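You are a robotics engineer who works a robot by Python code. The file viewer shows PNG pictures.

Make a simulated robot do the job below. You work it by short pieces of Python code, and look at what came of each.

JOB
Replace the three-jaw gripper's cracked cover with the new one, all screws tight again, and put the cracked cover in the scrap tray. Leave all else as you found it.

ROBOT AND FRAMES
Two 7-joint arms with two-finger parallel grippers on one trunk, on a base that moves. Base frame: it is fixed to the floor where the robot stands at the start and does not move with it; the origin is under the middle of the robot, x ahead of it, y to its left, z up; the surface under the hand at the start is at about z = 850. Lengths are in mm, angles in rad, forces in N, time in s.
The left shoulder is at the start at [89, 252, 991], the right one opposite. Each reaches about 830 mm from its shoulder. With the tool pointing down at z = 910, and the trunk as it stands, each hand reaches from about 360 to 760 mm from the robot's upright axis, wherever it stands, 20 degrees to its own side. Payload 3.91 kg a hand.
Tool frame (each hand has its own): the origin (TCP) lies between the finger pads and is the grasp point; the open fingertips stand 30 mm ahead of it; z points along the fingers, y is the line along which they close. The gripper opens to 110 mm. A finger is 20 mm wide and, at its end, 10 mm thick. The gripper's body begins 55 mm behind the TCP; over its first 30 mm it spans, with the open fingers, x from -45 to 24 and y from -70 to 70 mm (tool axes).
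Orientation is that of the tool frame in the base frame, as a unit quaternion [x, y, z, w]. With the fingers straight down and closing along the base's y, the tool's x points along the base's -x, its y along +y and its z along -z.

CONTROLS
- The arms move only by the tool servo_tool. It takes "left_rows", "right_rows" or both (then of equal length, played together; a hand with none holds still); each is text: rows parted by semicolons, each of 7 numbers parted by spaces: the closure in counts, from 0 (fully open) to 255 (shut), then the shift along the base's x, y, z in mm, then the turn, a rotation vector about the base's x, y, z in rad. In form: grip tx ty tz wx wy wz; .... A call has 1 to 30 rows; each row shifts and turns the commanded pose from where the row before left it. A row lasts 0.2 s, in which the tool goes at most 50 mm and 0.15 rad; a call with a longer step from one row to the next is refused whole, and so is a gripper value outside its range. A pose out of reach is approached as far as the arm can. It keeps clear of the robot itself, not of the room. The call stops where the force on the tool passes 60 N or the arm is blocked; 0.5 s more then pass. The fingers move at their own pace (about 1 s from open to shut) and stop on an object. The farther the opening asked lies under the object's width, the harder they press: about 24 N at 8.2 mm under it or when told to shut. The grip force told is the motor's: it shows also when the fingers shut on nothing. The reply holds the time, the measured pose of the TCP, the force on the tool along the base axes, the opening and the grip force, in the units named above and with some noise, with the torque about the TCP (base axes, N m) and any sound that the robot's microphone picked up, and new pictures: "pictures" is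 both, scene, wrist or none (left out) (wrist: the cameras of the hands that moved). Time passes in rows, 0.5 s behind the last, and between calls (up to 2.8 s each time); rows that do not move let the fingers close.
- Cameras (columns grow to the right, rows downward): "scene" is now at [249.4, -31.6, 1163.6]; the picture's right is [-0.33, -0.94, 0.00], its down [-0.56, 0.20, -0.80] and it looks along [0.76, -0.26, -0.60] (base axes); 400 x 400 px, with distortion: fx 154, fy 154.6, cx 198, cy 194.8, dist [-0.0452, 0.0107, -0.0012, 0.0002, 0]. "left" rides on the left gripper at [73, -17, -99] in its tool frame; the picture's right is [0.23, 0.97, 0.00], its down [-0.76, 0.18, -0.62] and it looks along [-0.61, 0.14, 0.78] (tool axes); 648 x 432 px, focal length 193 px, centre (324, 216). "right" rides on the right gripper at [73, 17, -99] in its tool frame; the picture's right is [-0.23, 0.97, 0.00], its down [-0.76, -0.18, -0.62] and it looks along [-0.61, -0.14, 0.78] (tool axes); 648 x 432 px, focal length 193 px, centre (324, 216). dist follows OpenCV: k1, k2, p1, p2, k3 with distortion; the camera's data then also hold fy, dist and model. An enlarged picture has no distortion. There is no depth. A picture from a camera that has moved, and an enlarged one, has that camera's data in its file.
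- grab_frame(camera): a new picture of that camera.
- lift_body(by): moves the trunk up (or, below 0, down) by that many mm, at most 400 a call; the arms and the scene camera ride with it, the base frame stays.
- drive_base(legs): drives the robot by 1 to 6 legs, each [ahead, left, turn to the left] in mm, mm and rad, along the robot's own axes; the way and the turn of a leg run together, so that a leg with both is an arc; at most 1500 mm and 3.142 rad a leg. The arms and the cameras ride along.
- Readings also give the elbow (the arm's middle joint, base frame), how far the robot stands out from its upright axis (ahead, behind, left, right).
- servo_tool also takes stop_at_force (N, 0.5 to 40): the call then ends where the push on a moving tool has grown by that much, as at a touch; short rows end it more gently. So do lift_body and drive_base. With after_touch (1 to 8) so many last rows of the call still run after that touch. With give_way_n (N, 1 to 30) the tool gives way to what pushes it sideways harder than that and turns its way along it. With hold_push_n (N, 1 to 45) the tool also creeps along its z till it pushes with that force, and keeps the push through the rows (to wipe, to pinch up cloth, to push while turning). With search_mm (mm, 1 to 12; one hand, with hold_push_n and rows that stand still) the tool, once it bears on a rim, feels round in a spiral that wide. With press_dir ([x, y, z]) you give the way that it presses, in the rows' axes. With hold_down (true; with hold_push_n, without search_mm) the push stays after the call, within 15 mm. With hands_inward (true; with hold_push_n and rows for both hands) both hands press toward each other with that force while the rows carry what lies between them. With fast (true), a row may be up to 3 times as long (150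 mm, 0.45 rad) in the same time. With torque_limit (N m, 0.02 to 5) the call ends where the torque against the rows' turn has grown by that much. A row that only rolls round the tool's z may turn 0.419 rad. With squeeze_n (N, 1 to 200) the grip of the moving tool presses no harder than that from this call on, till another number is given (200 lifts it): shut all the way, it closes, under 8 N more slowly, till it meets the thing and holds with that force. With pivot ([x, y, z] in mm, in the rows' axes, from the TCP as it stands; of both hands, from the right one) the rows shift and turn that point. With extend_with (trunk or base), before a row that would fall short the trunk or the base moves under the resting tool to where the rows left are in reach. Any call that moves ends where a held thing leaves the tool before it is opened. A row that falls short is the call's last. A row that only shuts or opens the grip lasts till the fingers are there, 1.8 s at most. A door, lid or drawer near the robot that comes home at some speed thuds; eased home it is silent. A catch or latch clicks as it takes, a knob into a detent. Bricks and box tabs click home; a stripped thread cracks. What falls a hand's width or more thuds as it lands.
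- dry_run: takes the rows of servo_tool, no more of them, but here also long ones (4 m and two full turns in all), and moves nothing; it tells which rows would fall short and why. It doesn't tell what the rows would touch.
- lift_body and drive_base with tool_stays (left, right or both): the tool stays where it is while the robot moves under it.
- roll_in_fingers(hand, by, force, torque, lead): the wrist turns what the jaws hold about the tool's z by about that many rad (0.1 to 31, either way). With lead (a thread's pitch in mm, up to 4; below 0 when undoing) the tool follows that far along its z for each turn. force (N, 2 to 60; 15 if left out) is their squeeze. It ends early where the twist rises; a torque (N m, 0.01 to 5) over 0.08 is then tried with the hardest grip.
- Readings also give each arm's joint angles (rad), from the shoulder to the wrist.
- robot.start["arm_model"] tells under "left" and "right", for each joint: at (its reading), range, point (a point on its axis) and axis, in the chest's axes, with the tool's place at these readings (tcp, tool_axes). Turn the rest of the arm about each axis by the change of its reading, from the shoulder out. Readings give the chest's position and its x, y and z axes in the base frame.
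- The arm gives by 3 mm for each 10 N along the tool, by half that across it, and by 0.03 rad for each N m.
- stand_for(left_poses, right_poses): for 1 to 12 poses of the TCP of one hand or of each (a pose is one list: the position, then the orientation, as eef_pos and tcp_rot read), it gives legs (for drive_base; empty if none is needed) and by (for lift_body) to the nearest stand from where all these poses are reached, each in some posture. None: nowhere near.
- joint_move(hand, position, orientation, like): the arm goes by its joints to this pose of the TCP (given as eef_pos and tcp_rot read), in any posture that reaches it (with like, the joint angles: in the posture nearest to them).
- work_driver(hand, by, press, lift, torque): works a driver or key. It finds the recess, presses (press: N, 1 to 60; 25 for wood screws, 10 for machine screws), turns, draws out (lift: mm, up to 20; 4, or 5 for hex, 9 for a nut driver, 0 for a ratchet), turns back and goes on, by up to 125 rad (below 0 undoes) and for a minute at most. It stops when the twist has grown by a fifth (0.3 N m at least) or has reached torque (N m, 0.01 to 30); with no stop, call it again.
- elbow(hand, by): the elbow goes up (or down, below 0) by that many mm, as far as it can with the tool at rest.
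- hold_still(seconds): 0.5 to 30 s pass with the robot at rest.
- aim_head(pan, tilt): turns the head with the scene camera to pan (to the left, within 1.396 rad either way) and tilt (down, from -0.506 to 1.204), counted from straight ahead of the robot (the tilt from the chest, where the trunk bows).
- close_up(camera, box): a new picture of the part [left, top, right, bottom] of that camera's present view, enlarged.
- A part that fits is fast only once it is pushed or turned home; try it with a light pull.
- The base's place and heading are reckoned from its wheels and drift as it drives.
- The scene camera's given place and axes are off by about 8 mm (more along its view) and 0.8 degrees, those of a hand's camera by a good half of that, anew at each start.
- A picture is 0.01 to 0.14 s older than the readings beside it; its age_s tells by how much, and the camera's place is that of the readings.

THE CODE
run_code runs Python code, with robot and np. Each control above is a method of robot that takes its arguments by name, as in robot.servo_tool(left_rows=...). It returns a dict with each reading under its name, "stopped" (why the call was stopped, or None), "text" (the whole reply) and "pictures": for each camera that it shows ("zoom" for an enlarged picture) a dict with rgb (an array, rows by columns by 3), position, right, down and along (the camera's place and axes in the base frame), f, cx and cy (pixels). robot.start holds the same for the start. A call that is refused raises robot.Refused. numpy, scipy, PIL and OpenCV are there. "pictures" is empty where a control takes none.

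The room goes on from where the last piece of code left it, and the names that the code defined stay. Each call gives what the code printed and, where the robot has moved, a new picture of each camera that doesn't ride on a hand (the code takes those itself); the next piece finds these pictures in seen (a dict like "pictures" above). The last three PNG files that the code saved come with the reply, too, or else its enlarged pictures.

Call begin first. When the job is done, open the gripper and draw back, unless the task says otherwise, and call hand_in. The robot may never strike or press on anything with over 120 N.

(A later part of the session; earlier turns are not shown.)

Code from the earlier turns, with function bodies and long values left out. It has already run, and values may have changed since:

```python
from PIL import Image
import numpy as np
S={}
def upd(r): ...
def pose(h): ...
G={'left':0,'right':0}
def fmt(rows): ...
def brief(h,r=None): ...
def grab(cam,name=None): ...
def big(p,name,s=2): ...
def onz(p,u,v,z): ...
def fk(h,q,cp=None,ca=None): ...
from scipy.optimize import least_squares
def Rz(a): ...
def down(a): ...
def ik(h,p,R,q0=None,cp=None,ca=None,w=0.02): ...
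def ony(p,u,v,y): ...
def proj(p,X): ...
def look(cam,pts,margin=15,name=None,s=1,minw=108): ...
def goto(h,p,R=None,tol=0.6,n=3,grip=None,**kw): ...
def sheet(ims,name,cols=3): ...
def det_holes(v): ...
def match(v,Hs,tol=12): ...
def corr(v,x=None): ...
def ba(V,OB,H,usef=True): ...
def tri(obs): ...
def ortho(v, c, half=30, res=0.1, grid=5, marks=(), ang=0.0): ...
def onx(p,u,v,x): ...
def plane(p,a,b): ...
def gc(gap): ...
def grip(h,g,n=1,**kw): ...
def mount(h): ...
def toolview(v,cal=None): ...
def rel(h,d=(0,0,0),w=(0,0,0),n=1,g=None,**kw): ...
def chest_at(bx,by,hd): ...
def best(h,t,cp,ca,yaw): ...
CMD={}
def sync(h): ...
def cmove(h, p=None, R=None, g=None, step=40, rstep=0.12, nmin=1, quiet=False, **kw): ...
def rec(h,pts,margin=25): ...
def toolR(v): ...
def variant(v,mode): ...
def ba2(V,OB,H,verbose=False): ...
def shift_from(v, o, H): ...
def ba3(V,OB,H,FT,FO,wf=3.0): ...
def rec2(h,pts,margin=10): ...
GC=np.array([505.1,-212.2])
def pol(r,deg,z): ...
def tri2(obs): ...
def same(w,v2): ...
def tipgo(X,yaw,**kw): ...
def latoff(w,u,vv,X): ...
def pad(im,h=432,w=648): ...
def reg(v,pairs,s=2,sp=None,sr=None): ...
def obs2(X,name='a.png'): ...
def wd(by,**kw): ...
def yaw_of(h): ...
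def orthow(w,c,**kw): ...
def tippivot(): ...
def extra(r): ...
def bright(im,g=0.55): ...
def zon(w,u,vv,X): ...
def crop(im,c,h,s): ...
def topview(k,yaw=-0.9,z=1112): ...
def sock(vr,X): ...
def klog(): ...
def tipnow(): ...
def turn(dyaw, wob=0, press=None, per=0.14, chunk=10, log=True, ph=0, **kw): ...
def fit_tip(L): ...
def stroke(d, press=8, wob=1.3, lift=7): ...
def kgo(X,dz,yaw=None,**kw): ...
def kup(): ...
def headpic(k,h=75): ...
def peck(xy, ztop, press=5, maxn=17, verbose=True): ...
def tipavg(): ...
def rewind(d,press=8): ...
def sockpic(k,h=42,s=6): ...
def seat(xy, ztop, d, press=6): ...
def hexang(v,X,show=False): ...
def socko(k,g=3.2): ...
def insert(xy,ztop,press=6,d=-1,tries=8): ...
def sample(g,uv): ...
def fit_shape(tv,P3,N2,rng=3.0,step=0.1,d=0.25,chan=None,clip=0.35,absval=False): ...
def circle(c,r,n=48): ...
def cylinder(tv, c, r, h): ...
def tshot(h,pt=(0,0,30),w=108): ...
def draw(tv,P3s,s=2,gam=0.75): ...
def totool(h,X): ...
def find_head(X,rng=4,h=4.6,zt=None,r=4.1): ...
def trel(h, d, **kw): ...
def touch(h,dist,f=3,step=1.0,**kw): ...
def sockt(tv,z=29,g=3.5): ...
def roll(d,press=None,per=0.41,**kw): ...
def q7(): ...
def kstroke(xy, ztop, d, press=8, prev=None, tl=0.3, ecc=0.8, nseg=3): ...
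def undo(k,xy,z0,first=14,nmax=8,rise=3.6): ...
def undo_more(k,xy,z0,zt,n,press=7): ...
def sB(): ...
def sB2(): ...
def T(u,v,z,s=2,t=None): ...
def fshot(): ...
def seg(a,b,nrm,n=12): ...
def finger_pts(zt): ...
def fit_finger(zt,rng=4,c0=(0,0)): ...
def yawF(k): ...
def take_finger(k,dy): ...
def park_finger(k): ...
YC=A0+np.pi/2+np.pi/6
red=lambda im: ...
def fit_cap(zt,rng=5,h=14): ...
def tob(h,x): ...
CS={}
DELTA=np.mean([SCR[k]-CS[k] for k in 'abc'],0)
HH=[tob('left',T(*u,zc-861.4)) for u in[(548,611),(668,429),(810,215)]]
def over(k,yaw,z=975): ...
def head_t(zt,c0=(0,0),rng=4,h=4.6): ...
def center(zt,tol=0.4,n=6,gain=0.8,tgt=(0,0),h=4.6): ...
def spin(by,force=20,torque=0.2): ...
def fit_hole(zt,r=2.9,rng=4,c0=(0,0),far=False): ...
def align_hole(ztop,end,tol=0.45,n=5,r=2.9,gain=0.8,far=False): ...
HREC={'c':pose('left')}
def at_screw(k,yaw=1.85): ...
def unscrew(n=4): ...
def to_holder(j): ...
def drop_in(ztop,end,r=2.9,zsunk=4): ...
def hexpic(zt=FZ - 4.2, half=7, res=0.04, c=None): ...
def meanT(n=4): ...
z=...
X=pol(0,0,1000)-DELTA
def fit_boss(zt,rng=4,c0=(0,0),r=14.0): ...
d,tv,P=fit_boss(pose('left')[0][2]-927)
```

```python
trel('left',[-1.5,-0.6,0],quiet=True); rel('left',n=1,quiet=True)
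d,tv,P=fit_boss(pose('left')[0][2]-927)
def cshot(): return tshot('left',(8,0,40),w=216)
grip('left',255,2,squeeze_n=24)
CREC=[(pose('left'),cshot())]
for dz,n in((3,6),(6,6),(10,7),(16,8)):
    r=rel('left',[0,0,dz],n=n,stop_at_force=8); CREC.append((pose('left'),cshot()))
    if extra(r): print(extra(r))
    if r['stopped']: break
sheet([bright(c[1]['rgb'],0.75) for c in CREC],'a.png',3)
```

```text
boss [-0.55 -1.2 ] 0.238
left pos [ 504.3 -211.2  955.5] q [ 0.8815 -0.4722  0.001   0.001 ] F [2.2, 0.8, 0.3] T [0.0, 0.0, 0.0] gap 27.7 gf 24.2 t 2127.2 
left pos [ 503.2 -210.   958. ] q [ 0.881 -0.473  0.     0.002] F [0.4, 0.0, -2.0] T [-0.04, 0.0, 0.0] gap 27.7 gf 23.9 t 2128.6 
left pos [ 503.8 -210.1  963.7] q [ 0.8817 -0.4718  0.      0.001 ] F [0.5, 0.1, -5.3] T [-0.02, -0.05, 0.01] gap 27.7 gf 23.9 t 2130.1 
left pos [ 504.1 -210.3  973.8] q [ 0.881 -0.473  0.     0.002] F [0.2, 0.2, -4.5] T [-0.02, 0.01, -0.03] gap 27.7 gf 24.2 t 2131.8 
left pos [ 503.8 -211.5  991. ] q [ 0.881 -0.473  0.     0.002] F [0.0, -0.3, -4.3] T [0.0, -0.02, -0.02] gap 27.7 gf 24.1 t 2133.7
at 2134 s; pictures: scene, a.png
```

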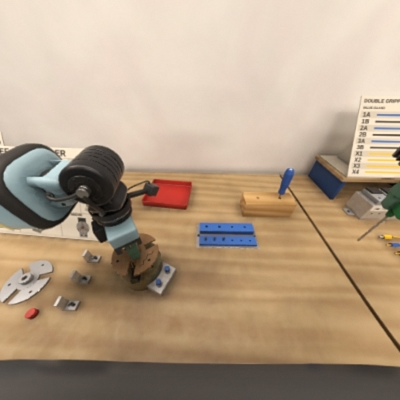

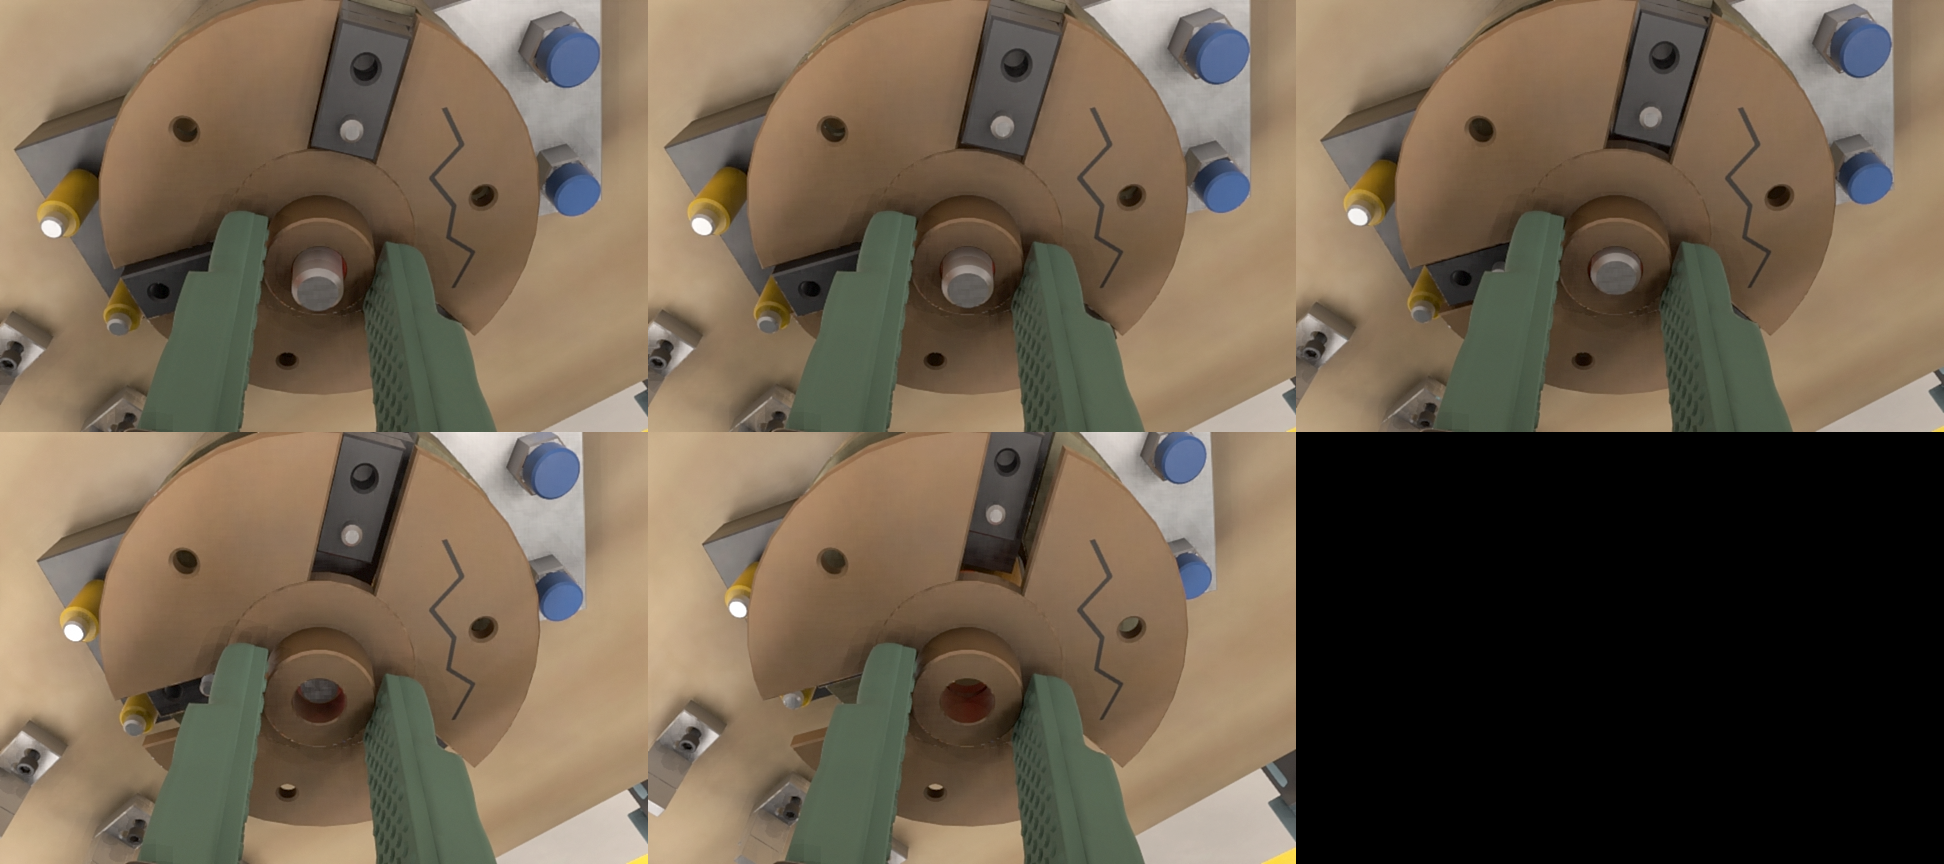

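```python
r=rel('left',[0,0,45],n=9,stop_at_force=8)
z=look('scene',np.array([pol(60,0,850),pol(60,90,850),pol(60,180,850),pol(60,270,850),pol(0,0,1010)]),6,'a.png',2)
z2=look('scene',np.array([[780,-330,850],[930,-170,850],[780,-170,850],[930,-330,880]]),10,'b.png',2)
print({k:z2[k] for k in ('position','f','cx','cy')})
```

```text
left pos [ 503.3 -210.1 1036.1] q [ 0.881 -0.473  0.     0.002] F [-0.3, 0.0, -5.2] T [0.01, 0.0, -0.01] gap 27.7 gf 23.6 t 2135.9 
{'position': array([ 318.8, -371.1, 1309.7]), 'f': 883.8, 'cx': 376.8, 'cy': 201.4}
at 2136 s; pictures: scene, a.png, b.png
```

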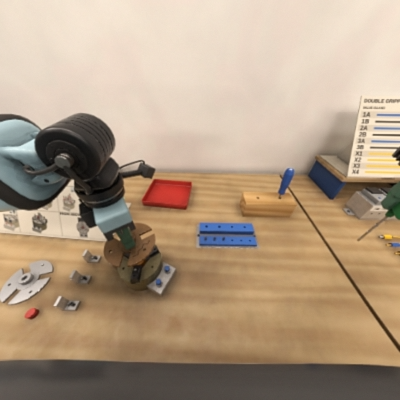

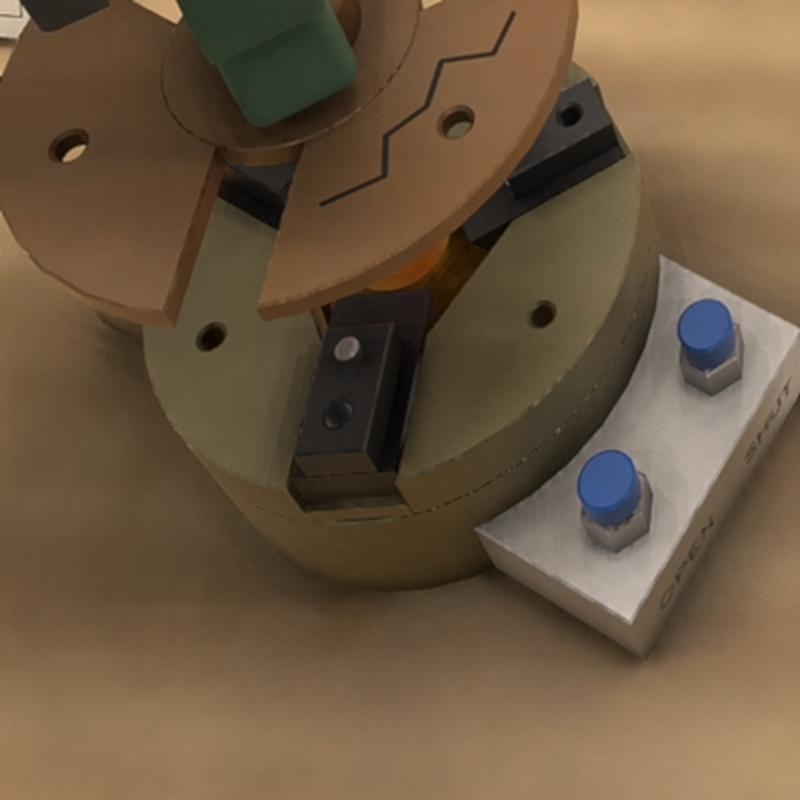

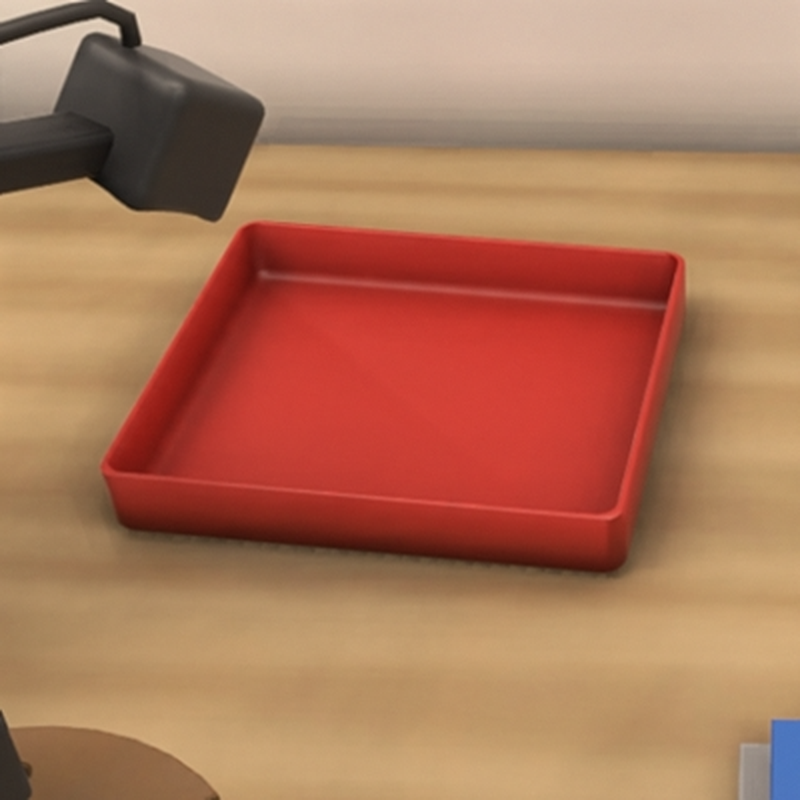

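```python
for u in[(120,528),(622,572)]: print('foot',onz(z2,u[0]/2,u[1]/2,850).round(1))
for zz in (875,880):
    C=np.array([onz(z2,u[0]/2,u[1]/2,zz) for u in[(248,222),(686,254),(625,517),(101,467)]]); print(C.round(1),C.mean(0).round(1))
TR=C.mean(0)
def dry(h,p,R):
    P,Rm=pose(h); d=np.array(p)-P; w=(R*Rm.inv()).as_rotvec()
    r=robot.dry_run(**{h+'_rows':fmt([[G[h],*(d/4),*(w/4)]]*4)}); print(r['text'][:700])
for yaw in (YC,1.2,0.3):
    dry('left',[TR[0],TR[1],897],down(yaw))
print(S['trunk travel left (down, up)'],S['stands out'])
```

```text
foot [ 794.8 -142.6  850. ]
foot [ 769.2 -330.3  850. ]
[[ 958.8 -161.5  875. ]
 [ 932.  -351.8  875. ]
 [ 771.8 -332.5  875. ]
 [ 801.1 -139.9  875. ]] [ 865.9 -246.4  875. ]
[[ 951.5 -163.9  880. ]
 [ 925.  -352.1  880. ]
 [ 766.6 -332.9  880. ]
 [ 795.5 -142.5  880. ]] [ 859.6 -247.8  880. ]
left hand would fall short: row 4 (row 4: the arm is stretched; short by 56.0 mm and 0.0 rad; no clear posture reaches the last pose from here; it does with the base 100.0 mm ahead and 0.0 to the left and the trunk moved by -150.0; with extend_with the robot looks for a place from which the rows are in reach)
left hand would fall short: row 4 (row 4: the arm is stretched; short by 56.0 mm and 0.14 rad; no clear posture reaches the last pose from here; it does with the base 100.0 mm ahead and 0.0 to the left; with extend_with the robot looks for a place from which the rows are in reach)
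left hand would fall short: row 4 (row 4: the arm is stretched; short by 57.0 mm and 0.262 rad; no clear posture reaches the last pose from here; it does with the base 100.0 mm ahead and 0.0 to the left; with extend_with the robot looks for a place from which the rows are in reach)
[-398.0, 116.0] [472.0, 292.0, 528.0, 624.0]
at 2136 s; pictures: scene
```

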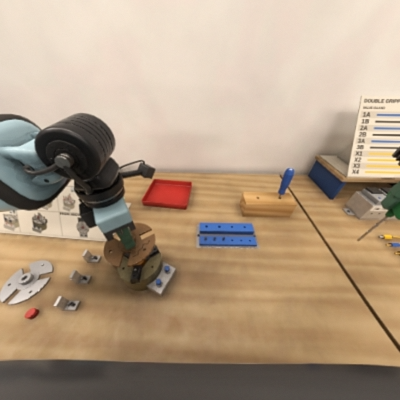

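```python
STAND2=list(S['robot x, y, heading']); print(STAND2)
r=upd(robot.drive_base(legs=[[12,-40,0],[0,0,-0.22]])); print(r['stopped'],S['robot x, y, heading'],extra(r),S['time_s'])
sync('left'); sync('right'); brief('left'); brief('right')
for yaw in (YC,1.2):
    dry('left',[858,-247,897],down(yaw))
    dry('left',[858,-247,960],down(yaw))
```

```text
[110.2, -365.7, -0.015]
None [120.6, -406.9, -0.227] {} 2137.8
left pos [ 540.8 -336.5 1037.2] q [ 0.8279 -0.5609  0.      0.002 ] F [0.0, 0.9, -5.8] T [0.02, 0.02, 0.0] gap 27.7 gf 24.0 t 2137.8 
right pos [ 424.6 -853.1 1140.3] q [0.3952 0.9186 0.     0.    ] F [-0.7, 0.5, -1.4] T [0.01, 0.02, -0.01] gap 21.4 gf 24.2 t 2137.8 
every row is in reach
every row is in reach
every row is in reach
every row is in reach
at 2138 s; pictures: scene
```

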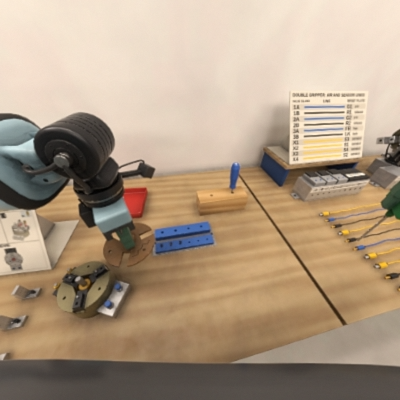

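```python
print(S['left_elbow'])
YT=1.7
cmove('left',[660,-300,1010],down(YT),step=15); print(S['left_elbow'])
cmove('left',[780,-265,985],step=15); print(S['left_elbow'])
cmove('left',[856,-247,960],step=12); print(S['left_elbow'])
v=grab('left'); v['cam']='left'; big(v,'a.png',2); vt=toolview(v)
```

```text
[543.6, -35.6, 1148.4]
left pos [ 659.8 -298.2 1009.8] q [ 0.7497 -0.6618 -0.001  -0.002 ] F [0.4, 0.3, -4.4] T [-0.03, 0.03, 0.03] gap 27.7 gf 24.2 t 2140.1 
[535.7, -22.4, 1142.9]
left pos [ 780.3 -265.5  985.6] q [ 0.7497 -0.6618 -0.001  -0.002 ] F [-1.0, -0.1, -5.6] T [-0.01, 0.01, 0.01] gap 27.7 gf 24.2 t 2142.5 
[551.2, -56.9, 1138.6]
left pos [ 855.2 -247.1  959.6] q [ 0.7497 -0.6618 -0.001  -0.002 ] F [-0.7, -0.5, -3.9] T [0.02, -0.01, -0.01] gap 27.7 gf 24.2 t 2144.4 
[569.4, -129.0, 1133.7]
at 2144 s; pictures: scene, a.png
```

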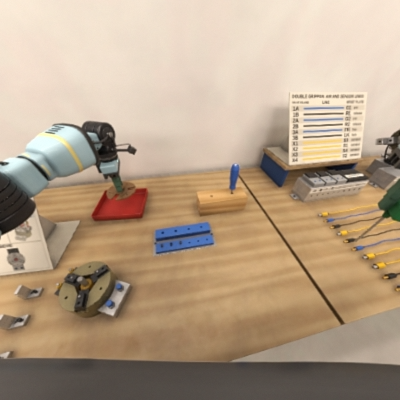

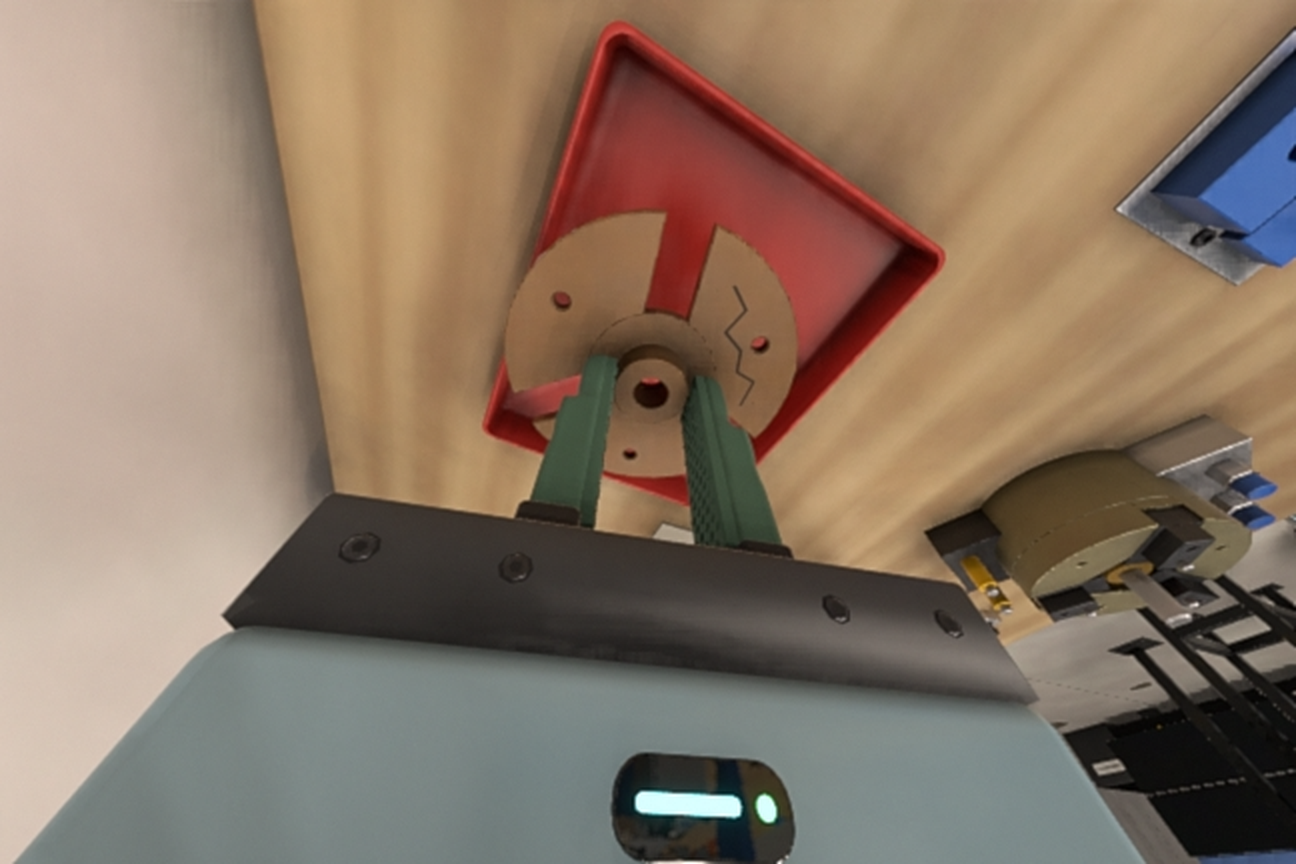

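```python
zc=pose('left')[0][2]
for zz in (875,880):
    C=np.array([tob('left',onz(vt,u[0]/2,u[1]/2,zc-zz)) for u in[(617,18),(948,256),(481,431)]]); print(C.round(1),((C[1]+C[2])/2).round(1))
print(pose('left')[0])
```

```text
[[ 902.1 -342.4  874.6]
 [ 745.2 -323.7  874.5]
 [ 927.3 -153.4  875.5]] [ 836.3 -238.6  875. ]
[[ 901.6 -341.8  879.6]
 [ 749.  -323.6  879.5]
 [ 926.1 -158.   880.5]] [ 837.5 -240.8  880. ]
[ 855.2 -247.1  959.6]
at 2144 s; pictures: none, as the robot has not moved
```

```python
cmove('left',[840,-241,930],step=10,quiet=True)
r=touch('left',42,f=3,step=1.5); print(extra(r))
r=rel('left',n=4,hold_push_n=2); 
a=grab('left')['rgb']; Image.fromarray(a).save('a.png')
```

```text
left pos [ 837.8 -241.7  898.4] q [ 0.7497 -0.6618 -0.001  -0.002 ] F [0.1, -0.5, -6.0] T [0.02, 0.03, 0.0] gap 27.7 gf 23.8 t 2150.9 STOP:stopped in row 23 (left hand): the force on the tool changed by as much as was asked; the commanded pose now lies on the row's line, as far along as the tool got
{'stopped in row 23 (left hand)': "the force on the tool changed by as much as was asked; the commanded pose now lies on the row's line, as far along as the tool got"}
left pos [ 838.  -241.6  898.3] q [ 0.7497 -0.6618 -0.001  -0.001 ] F [0.5, 0.6, -2.3] T [0.01, 0.1, -0.03] gap 27.7 gf 24.2 t 2151.8
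at 2152 s; pictures: scene, a.png
```

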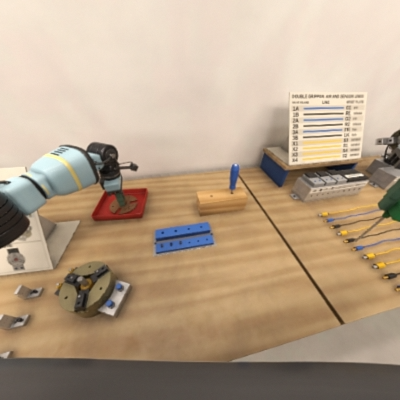

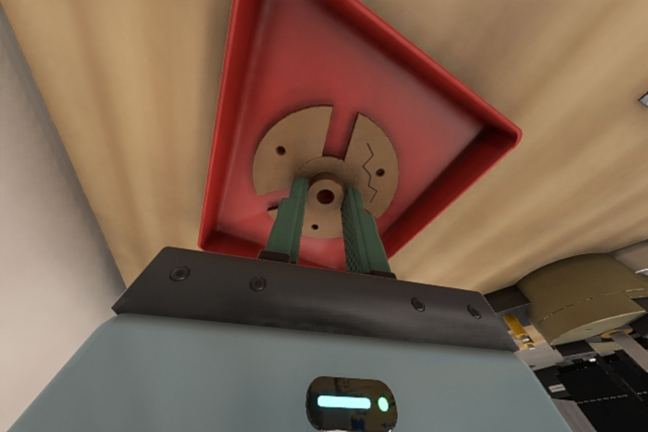

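```python
r=rel('left',n=3,hold_push_n=3,quiet=True)
grip('left',gc(42),3)
rel('left',[0,0,70],n=5,quiet=True); a=grab('left')['rgb']
sync('left'); cmove('left',[700,-290,1010],step=25,quiet=True); cmove('left',[541,-336,1030],step=25); print(S['left_elbow'])
z2=look('scene',np.array([[780,-330,850],[930,-170,850],[780,-170,850],[930,-330,880]]),10,'b.png',1)
r=upd(robot.drive_base(legs=[[0,0,0.212],[-12,40,0]])); print(r['stopped'],S['robot x, y, heading'],extra(r),S['time_s'])
sync('left'); sync('right')
X=pol(0,0,1030)-DELTA
cmove('left',X,down(YC),step=25,quiet=True); X[2]=1000; cmove('left',X,step=15); rel('left',n=1,quiet=True)
tv=tshot('left',(8,0,85),w=162); big(tv,'a.png',2)
```

```text
left pos [ 839.3 -240.9  897.3] q [ 0.7497 -0.6618 -0.001  -0.002 ] F [0.2, -0.1, -0.2] T [0.0, 0.02, -0.01] gap 41.8 gf 0.1 t 2153.6 
left pos [ 536.5 -336.  1032.2] q [ 0.7502 -0.6612 -0.001  -0.003 ] F [0.1, -0.4, 0.6] T [0.0, 0.03, 0.0] gap 41.8 gf 0.0 t 2158.8 
[541.0, -35.3, 1157.0]
None [112.3, -371.8, -0.018] {} 2160.9
left pos [ 506.3 -212.2  999.1] q [ 0.8821 -0.4711  0.     -0.002 ] F [-0.8, -0.4, -0.1] T [0.0, -0.03, 0.03] gap 41.8 gf 0.1 t 2162.8
at 2163 s; pictures: scene, b.png, a.png
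```

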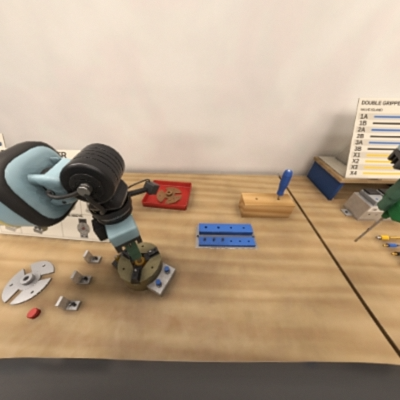

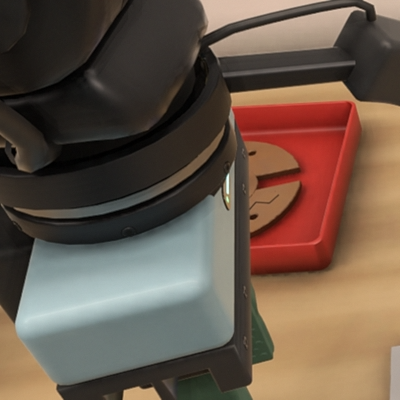

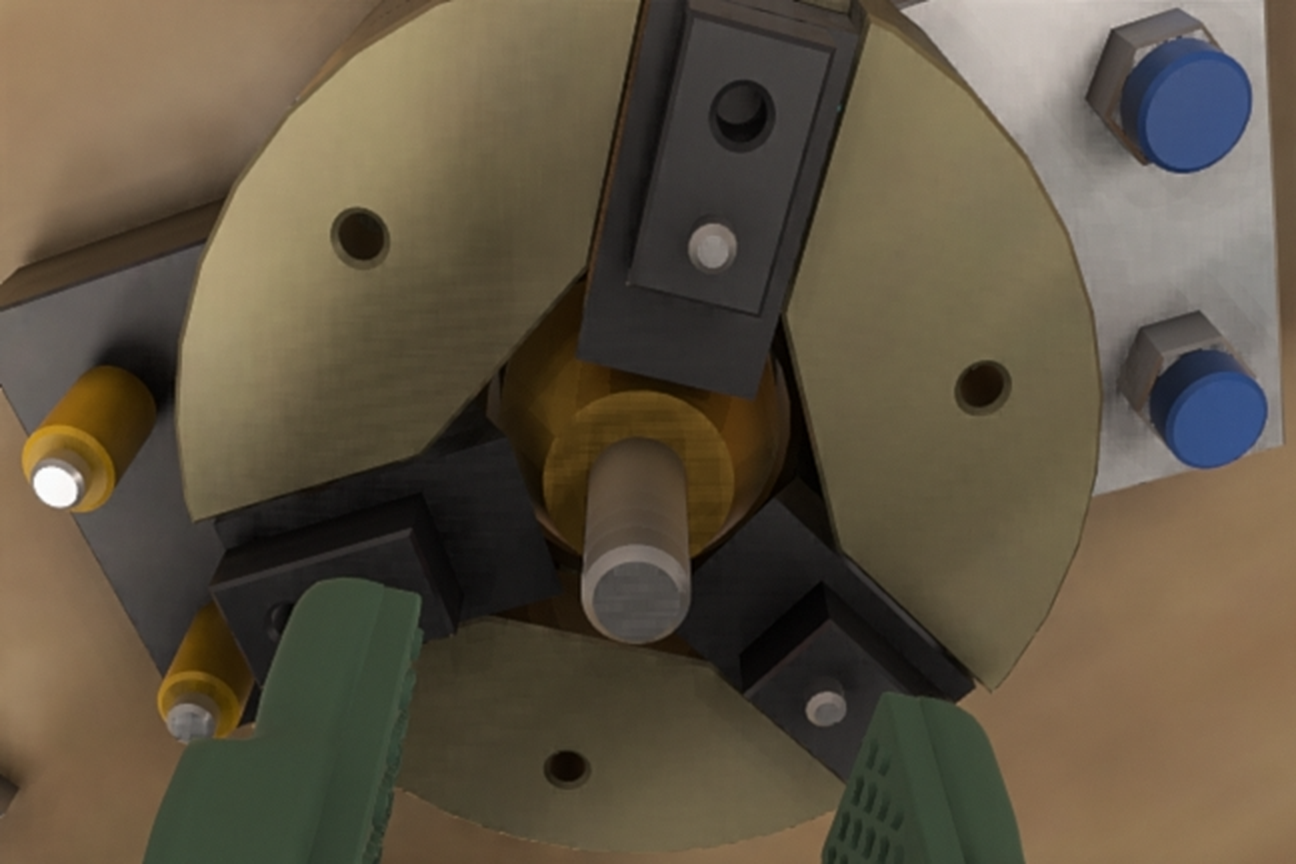

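```python
zc=pose('left')[0][2]
BODYREF=dict(tv=tv,pose=pose('left'))
for zz in (909,910,911,912):
    Q=np.array([T(*u,zc-zz) for u in[(360,238),(567,768),(983,387)]]); c=Q.mean(0); print(zz,c.round(2),np.linalg.norm(Q-c,axis=1).round(2),np.degrees(np.arctan2((Q-c)[:,1],(Q-c)[:,0])).round(1))
Q=np.array([T(*u,zc-910.5) for u in[(360,238),(567,768),(983,387)]]); c=Q.mean(0)
for zz in (938,940,942): print('rod',zz,T(637,600,zc-zz)-c, np.linalg.norm(T(583,590,zc-zz+1)-T(691,595,zc-zz+1)))
for nm,u,zz in [('pinB',(712,250),926),('pinA',(826,709),926),('holeB',(742,116),921.5),('jawB in L',(628,285),921),('jawB in R',(762,315),921),('jawA in',(831,620),921),('jawA in2',(745,693),921),('jawC in',(414,529),921),('jawC in2',(449,636),921)]:
    d=T(*u,zc-zz)-c; print(nm,np.hypot(*d[:2]).round(1),np.degrees(np.arctan2(d[1],d[0])).round(1),d.round(1))
for k,q in zip('abc',Q): CS[k]=tob('left',q); CS[k][2]=919.3
GCN=tob('left',c); DELTA=np.r_[np.array(GC)-GCN[:2],0]; print(GCN,DELTA,CS)
sync('left'); cmove('left',[506,-212,1030],quiet=True)
cmove('left',[478,110,1030],down(YC),step=25,quiet=True); print(S['left_elbow'],S['left_joint angles'])
cmove('left',[478,110,950],step=15); rel('left',n=1,quiet=True)
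tv=tshot('left',(8,0,90),w=162); big(tv,'a.png',2); print(S['left_elbow'])
```

```text
909 [-0.77  0.94 90.4 ] [43.57 43.42 43.62] [ -60.1 -179.9   60.2]
910 [-0.36  0.84 89.4 ] [43.34 43.18 43.38] [ -60.1 -179.9   60.2]
911 [ 0.05  0.73 88.4 ] [43.1  42.95 43.14] [ -60.1 -179.9   60.2]
912 [ 0.46  0.63 87.4 ] [42.87 42.71 42.91] [ -60.1 -179.9   60.2]
rod 938 [ -1.73333333   0.19333333 -27.5       ] 12.130259683947415
rod 940 [ -0.74333333  -0.05666667 -29.5       ] 11.977320234509888
rod 942 [  0.23666667  -0.29666667 -31.5       ] 11.826144764884287
pinB 33.2 0.0 [ 33.2   0.  -15.5]
pinA 33.1 120.9 [-17.   28.4 -15.5]
holeB 45.4 0.1 [ 45.4   0.1 -11. ]
jawB in L 27.4 -15.7 [ 26.4  -7.4 -10.5]
jawB in R 27.7 16.1 [ 26.6   7.7 -10.5]
jawA in 27.5 105.4 [ -7.3  26.5 -10.5]
jawA in2 27.4 136.4 [-19.8  18.9 -10.5]
jawC in 26.9 -105.2 [ -7.1 -26.  -10.5]
jawC in2 28.3 -136.0 [-20.3 -19.6 -10.5]
[ 505.71015771 -211.93591998  910.49788236] [-0.61015771 -0.26408002  0.        ] {'a': array([ 548.83589341, -209.07898731,  919.3       ]), 'c': array([ 486.41839229, -250.65902118,  919.3       ]), 'b': array([ 481.87618743, -176.06975145,  919.3       ])}
[192.1, 212.9, 1148.4] [1.901, 1.632, -1.182, 2.054, -1.442, 1.792, -0.525]
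left pos [475.1 106.6 949.5] q [ 0.8817 -0.4718  0.      0.    ] F [0.5, -0.2, -0.4] T [0.0, 0.02, -0.01] gap 41.8 gf 0.0 t 2168.6 
[184.4, 214.9, 1148.7]
at 2169 s; pictures: scene, a.png
```

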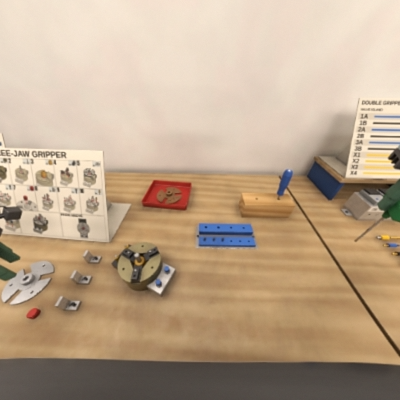

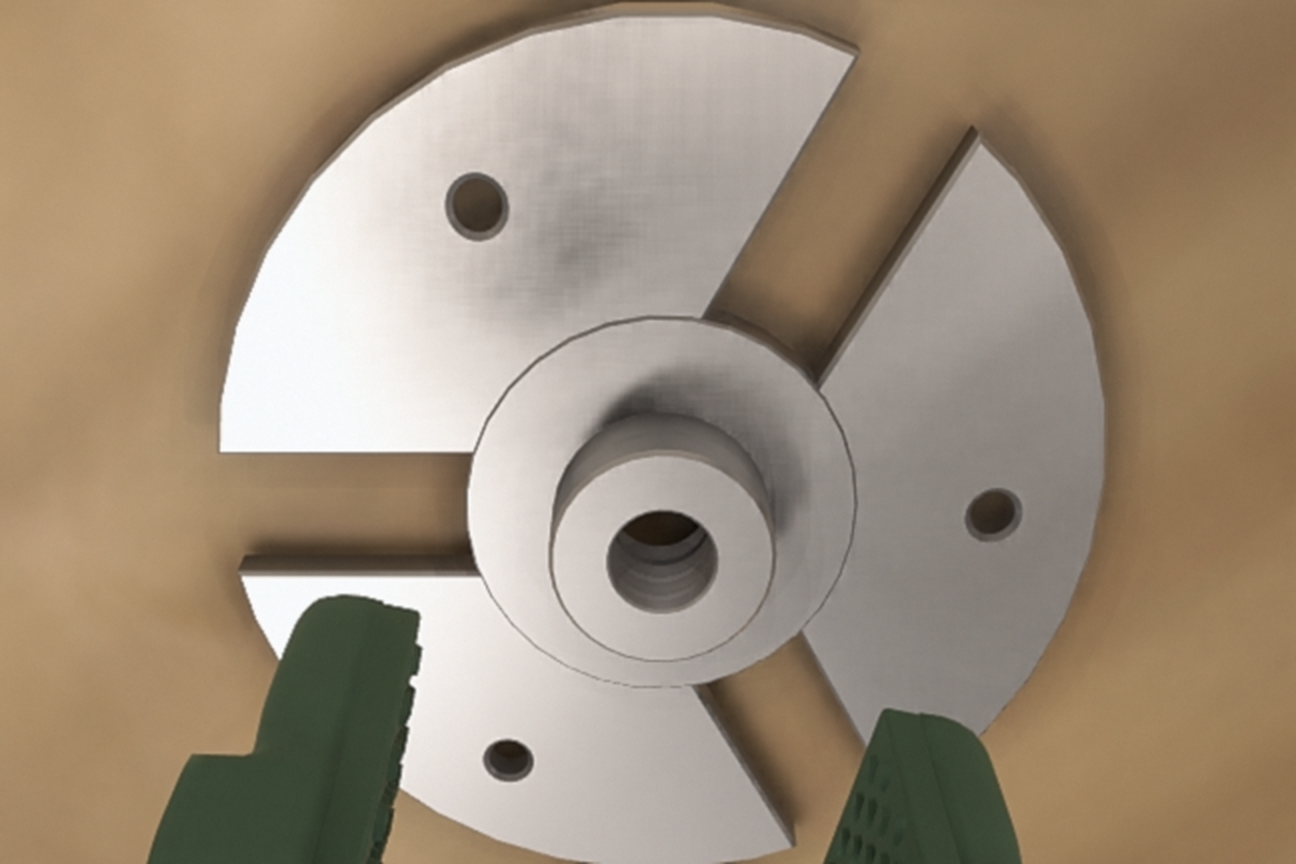

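```python
def tri_pose(us,zt,t=None,s=2):
    Q=np.array([T(*u,zt,s=s,t=t) for u in us]); c=Q.mean(0); d=Q-c
    ang=np.degrees(np.arctan2(d[:,1],d[:,0])); a=(ang-60+60)%120-60
    return c,np.linalg.norm(d,axis=1).round(2),a.round(2)
zc=pose('left')[0][2]
for zz in (853,854,855,856): print(zz,tri_pose([(477,207),(993,514),(508,760)],zc-zz))
c,rr,a=tri_pose([(477,207),(993,514),(508,760)],zc-854.5)
for zz in (865,866,867,868): print(zz,T(663,561,zc-zz)-c,np.linalg.norm(T(608,561,zc-zz)-T(718,561,zc-zz)))
NC=tob('left',c); YN=yaw_of('left')-np.radians(a.mean()); print(NC,YN)
sync('left'); cmove('left',[NC[0],NC[1],915],down(YN),step=10); rel('left',n=1,quiet=True)
tv=tshot('left',(8,0,55),w=216); big(tv,'a.png',2)
```

```text
853 (array([-4.31333333,  4.88666667, 96.5       ]), array([43.48, 43.53, 43.55]), array([16.83, 16.77, 16.86]))
854 (array([-3.89333333,  4.76666667, 95.5       ]), array([43.25, 43.3 , 43.32]), array([16.83, 16.77, 16.86]))
855 (array([-3.48      ,  4.64666667, 94.5       ]), array([43.03, 43.08, 43.09]), array([16.83, 16.77, 16.86]))
856 (array([-3.06666667,  4.53      , 93.5       ]), array([42.8 , 42.85, 42.87]), array([16.83, 16.77, 16.86]))
865 [ -1.48         0.51333333 -10.5       ] 13.777909855997752
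866 [ -1.03         0.38333333 -11.5       ] 13.695459101468632
867 [ -0.58         0.25333333 -12.5       ] 13.622749355398124
868 [ -0.13         0.12333333 -13.5       ] 13.542562534468873
[469.23694692 106.75913952 854.5       ] 1.8654074448306412
left pos [470.7 109.1 915.2] q [ 0.8017 -0.5978  0.      0.001 ] F [-1.0, 0.4, 0.0] T [0.01, 0.0, 0.0] gap 41.8 gf 0.1 t 2170.1
at 2170 s; pictures: scene, a.png
```

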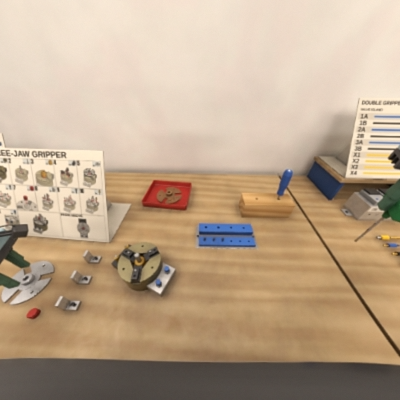

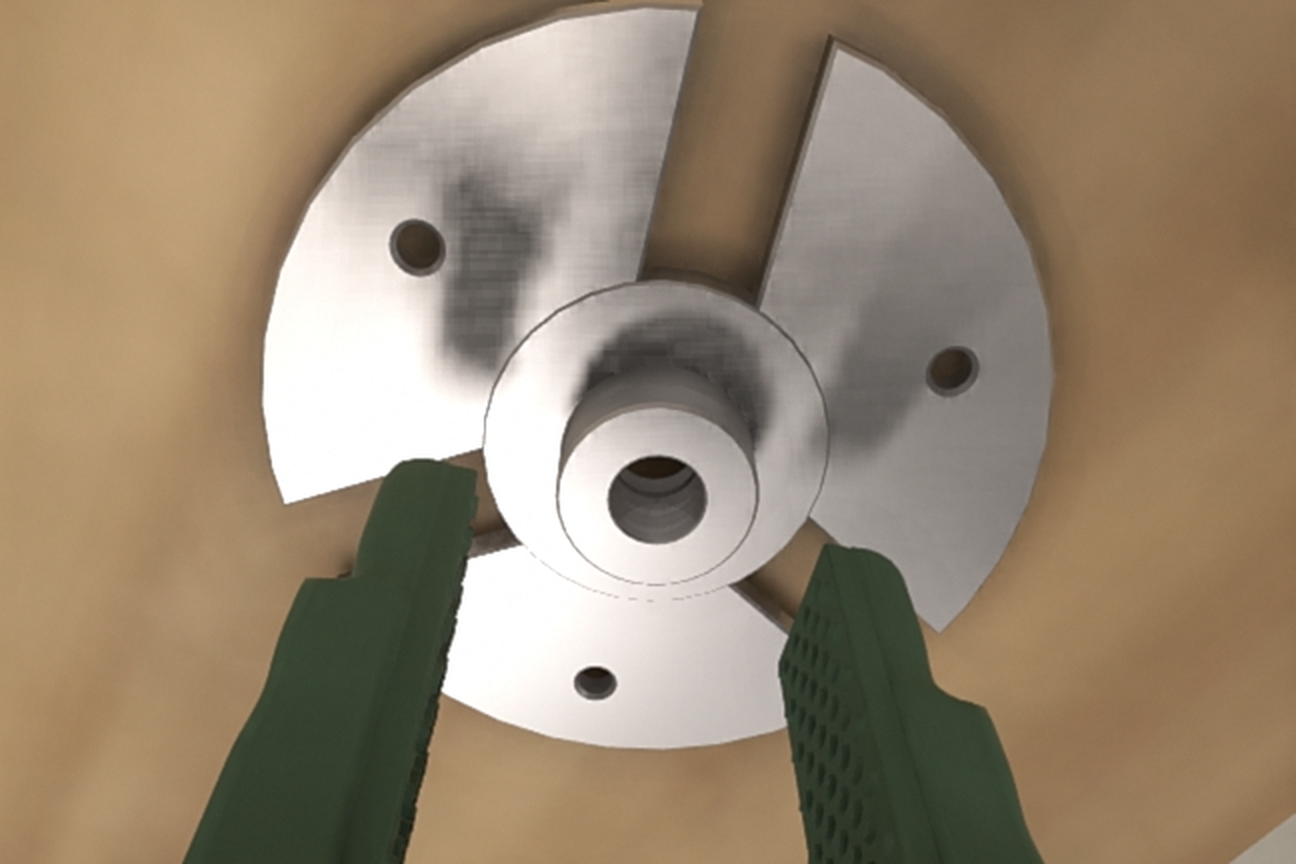

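```python
def fit3(tv,zt,c0=(0,0),r=3.0,rng=4,absval=False,R=43.0):
    us=[];PP=[];sc=[]
    for a in (-60,60,180):
        c=np.array([c0[0]+R*np.cos(np.radians(a)),c0[1]+R*np.sin(np.radians(a)),zt]); P,N=circle(c,r)
        d,s=fit_shape(tv,P,N,rng,absval=absval); us.append(proj(tv,c+[*d,0])[0]); PP.append(P+[*d,0]); sc.append(s)
    def f(x): 
        X=np.array([[x[0]+R*np.cos(np.radians(a+x[3])),x[1]+R*np.sin(np.radians(a+x[3])),x[2]] for a in(-60,60,180)])
        return np.r_[(proj(tv,X)-np.array(us)).ravel()/0.5,(x[2]-zt)/1.0]
    x=least_squares(f,[c0[0],c0[1],zt,0]).x; print('cover',x.round(2),sc,f(x).round(1)); return x,np.vstack(PP)
xo,P=fit3(CREC[0][1],40.5,r=3.4,absval=True); im0=draw(CREC[0][1],[(P,(255,0,255))],s=1)
x,P=fit3(tv,pose('left')[0][2]-855,r=3.5)
trel('left',[x[0]*0.8,x[1]*0.8,0],quiet=True)
touch('left',pose('left')[0][2]-895.5,f=2.5,step=1.5)
for i in range(3):
    tv=cshot(); x,P=fit3(tv,pose('left')[0][2]-855,r=3.5)
    if np.hypot(x[0],x[1])<0.7: break
    trel('left',[x[0]*0.7,x[1]*0.7,0],quiet=True); rel('left',n=1,quiet=True)
sheet([im0,draw(tv,[(P,(255,0,255))],s=1)],'a.png',2)
```

```text
cover [ 1.76 -0.21 38.03  0.14] [0.236, 0.248, 0.247] [-0.1 -0.3 -0.6  0.6  0.9 -0.6 -2.5]
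cover [ 2.37  2.39 59.78 -0.07] [0.31, 0.236, 0.314] [ 0.4  0.1 -0.2 -0.4 -0.3  0.3 -0.5]
left pos [468.8 105.5 898.4] q [ 0.8022 -0.5971  0.      0.    ] F [0.3, 0.1, 0.4] T [0.01, -0.01, 0.02] gap 41.8 gf 0.0 t 2174.1 
cover [-0.79 -0.14 41.74 -0.07] [0.323, 0.213, 0.296] [ 0.4 -0.3 -0.8 -0.1  0.4  0.4 -1.7]
cover [ 0.48 -0.76 40.8  -0.11] [0.322, 0.198, 0.3] [ 0.3 -0.5 -0.8  0.1  0.6  0.4 -1.5]
cover [ 0.36 -0.78 41.01 -0.09] [0.323, 0.199, 0.298] [ 0.5 -0.3 -0.7 -0.2  0.2  0.5 -1.3]
at 2176 s; pictures: scene, a.png
```

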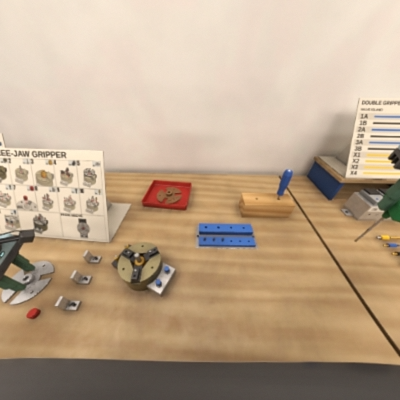

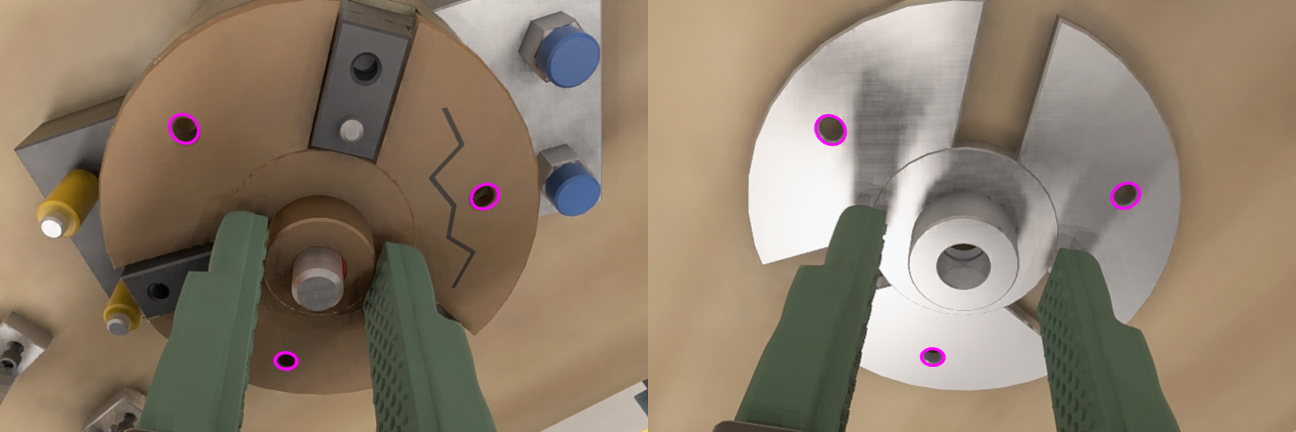

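```python
trel('left',[0,-0.4,2.0],quiet=True,n=2)
grip('left',255,2,squeeze_n=24)
tv=cshot(); x,P=fit3(tv,39,r=3.5); im0=draw(tv,[(P,(255,0,255))],s=1)
r=rel('left',[0,0,30],n=10,stop_at_force=12)
tv=cshot(); XN,P=fit3(tv,39,r=3.5); sheet([im0,draw(tv,[(P,(255,0,255))],s=1)],'a.png',2)
```

```text
left pos [470.  106.5 894.8] q [ 0.803 -0.596 -0.001  0.001] F [-0.6, 0.2, 0.4] T [-0.03, 0.04, 0.0] gap 27.8 gf 24.4 t 2177.7 
cover [-0.18 -0.04 38.97 -0.05] [0.33, 0.249, 0.302] [ 0.3 -0.1 -0.2 -0.3 -0.1  0.5 -0. ]
left pos [469.9 107.9 926.2] q [ 0.803 -0.596 -0.001  0.001] F [-0.1, -0.5, -5.0] T [-0.01, 0.0, 0.04] gap 27.8 gf 24.4 t 2180.2 
cover [-0.17 -0.05 39.05 -0.08] [0.333, 0.237, 0.273] [ 0.2 -0.3 -0.4 -0.1  0.2  0.6  0.1]
at 2180 s; pictures: scene, a.png
```

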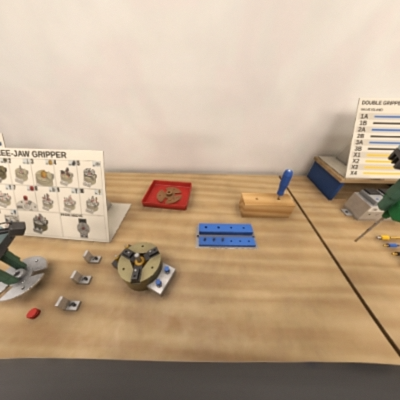

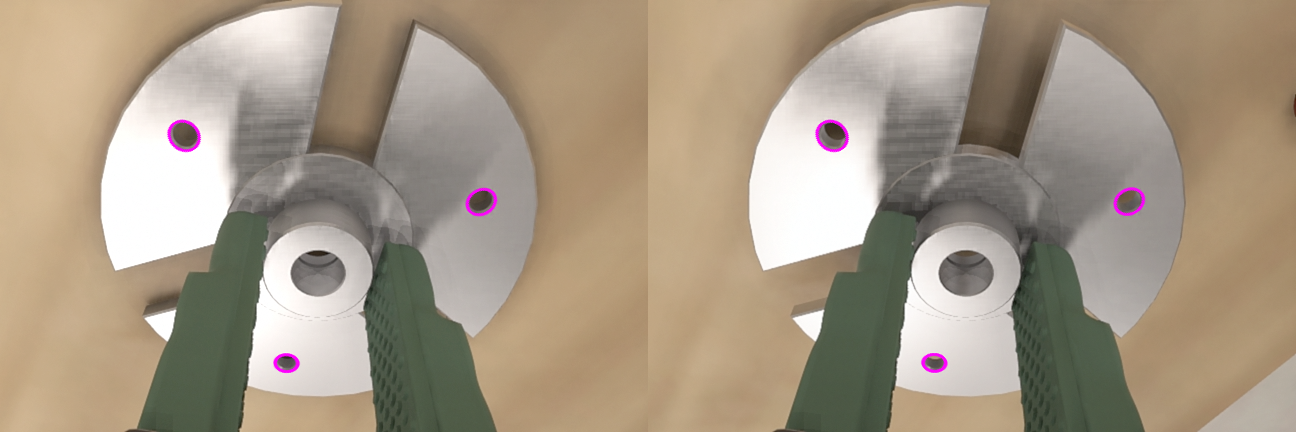

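```python
sync('left'); P=CMD['left'][0].copy(); P[2]=1025; cmove('left',P,quiet=True,step=15)
cmove('left',[GCN[0],GCN[1],1025],down(YC),step=18,quiet=True)
cmove('left',[GCN[0],GCN[1],993],step=8); rel('left',n=1,quiet=True); print(S['left_elbow'])
def jawB(c0=(0,0),rng=4):
    zc=pose('left')[0][2]; tv=tshot('left',(36,0,zc-924),w=108)
    P1,N1=circle([45.4+c0[0],c0[1],zc-921.5],2.6); d1,s1=fit_shape(tv,P1,N1,rng)
    P2,N2=cylinder(tv,np.array([33.2+c0[0],c0[1],zc-925.3]),2.5,3.5); m=N2[:,0]<0.3; d2,s2=fit_shape(tv,P2[m],-N2[m],rng)
    print('hole',(d1+c0).round(2),s1,'pin',(d2+c0).round(2),s2,'z',zc)
    return d1+c0,d2+c0,draw(tv,[(P1+[*d1,0],(255,0,255)),(P2+[*d2,0],(0,255,0))],s=1)
d1,d2,im=jawB()
tv=cshot(); x,P=fit3(tv,39,r=3.5)
sheet([im,bright(tv['rgb'],0.75)],'a.png',2)
```

```text
left pos [ 507.4 -213.5  993. ] q [ 0.8821 -0.4711 -0.001   0.001 ] F [-0.2, 0.4, -5.2] T [0.02, 0.01, 0.02] gap 27.8 gf 24.2 t 2187.4 
[444.2, 81.4, 1129.8]
hole [-1.3   0.75] 0.231 pin [-2.05  1.3 ] 0.311 z 992.9
cover [ 0.28 -0.13 39.36  0.01] [0.202, 0.175, 0.113] [ 1.7 -1.6 -2.1 -1.4  0.4  3.8  0.4]
at 2188 s; pictures: scene, a.png
```

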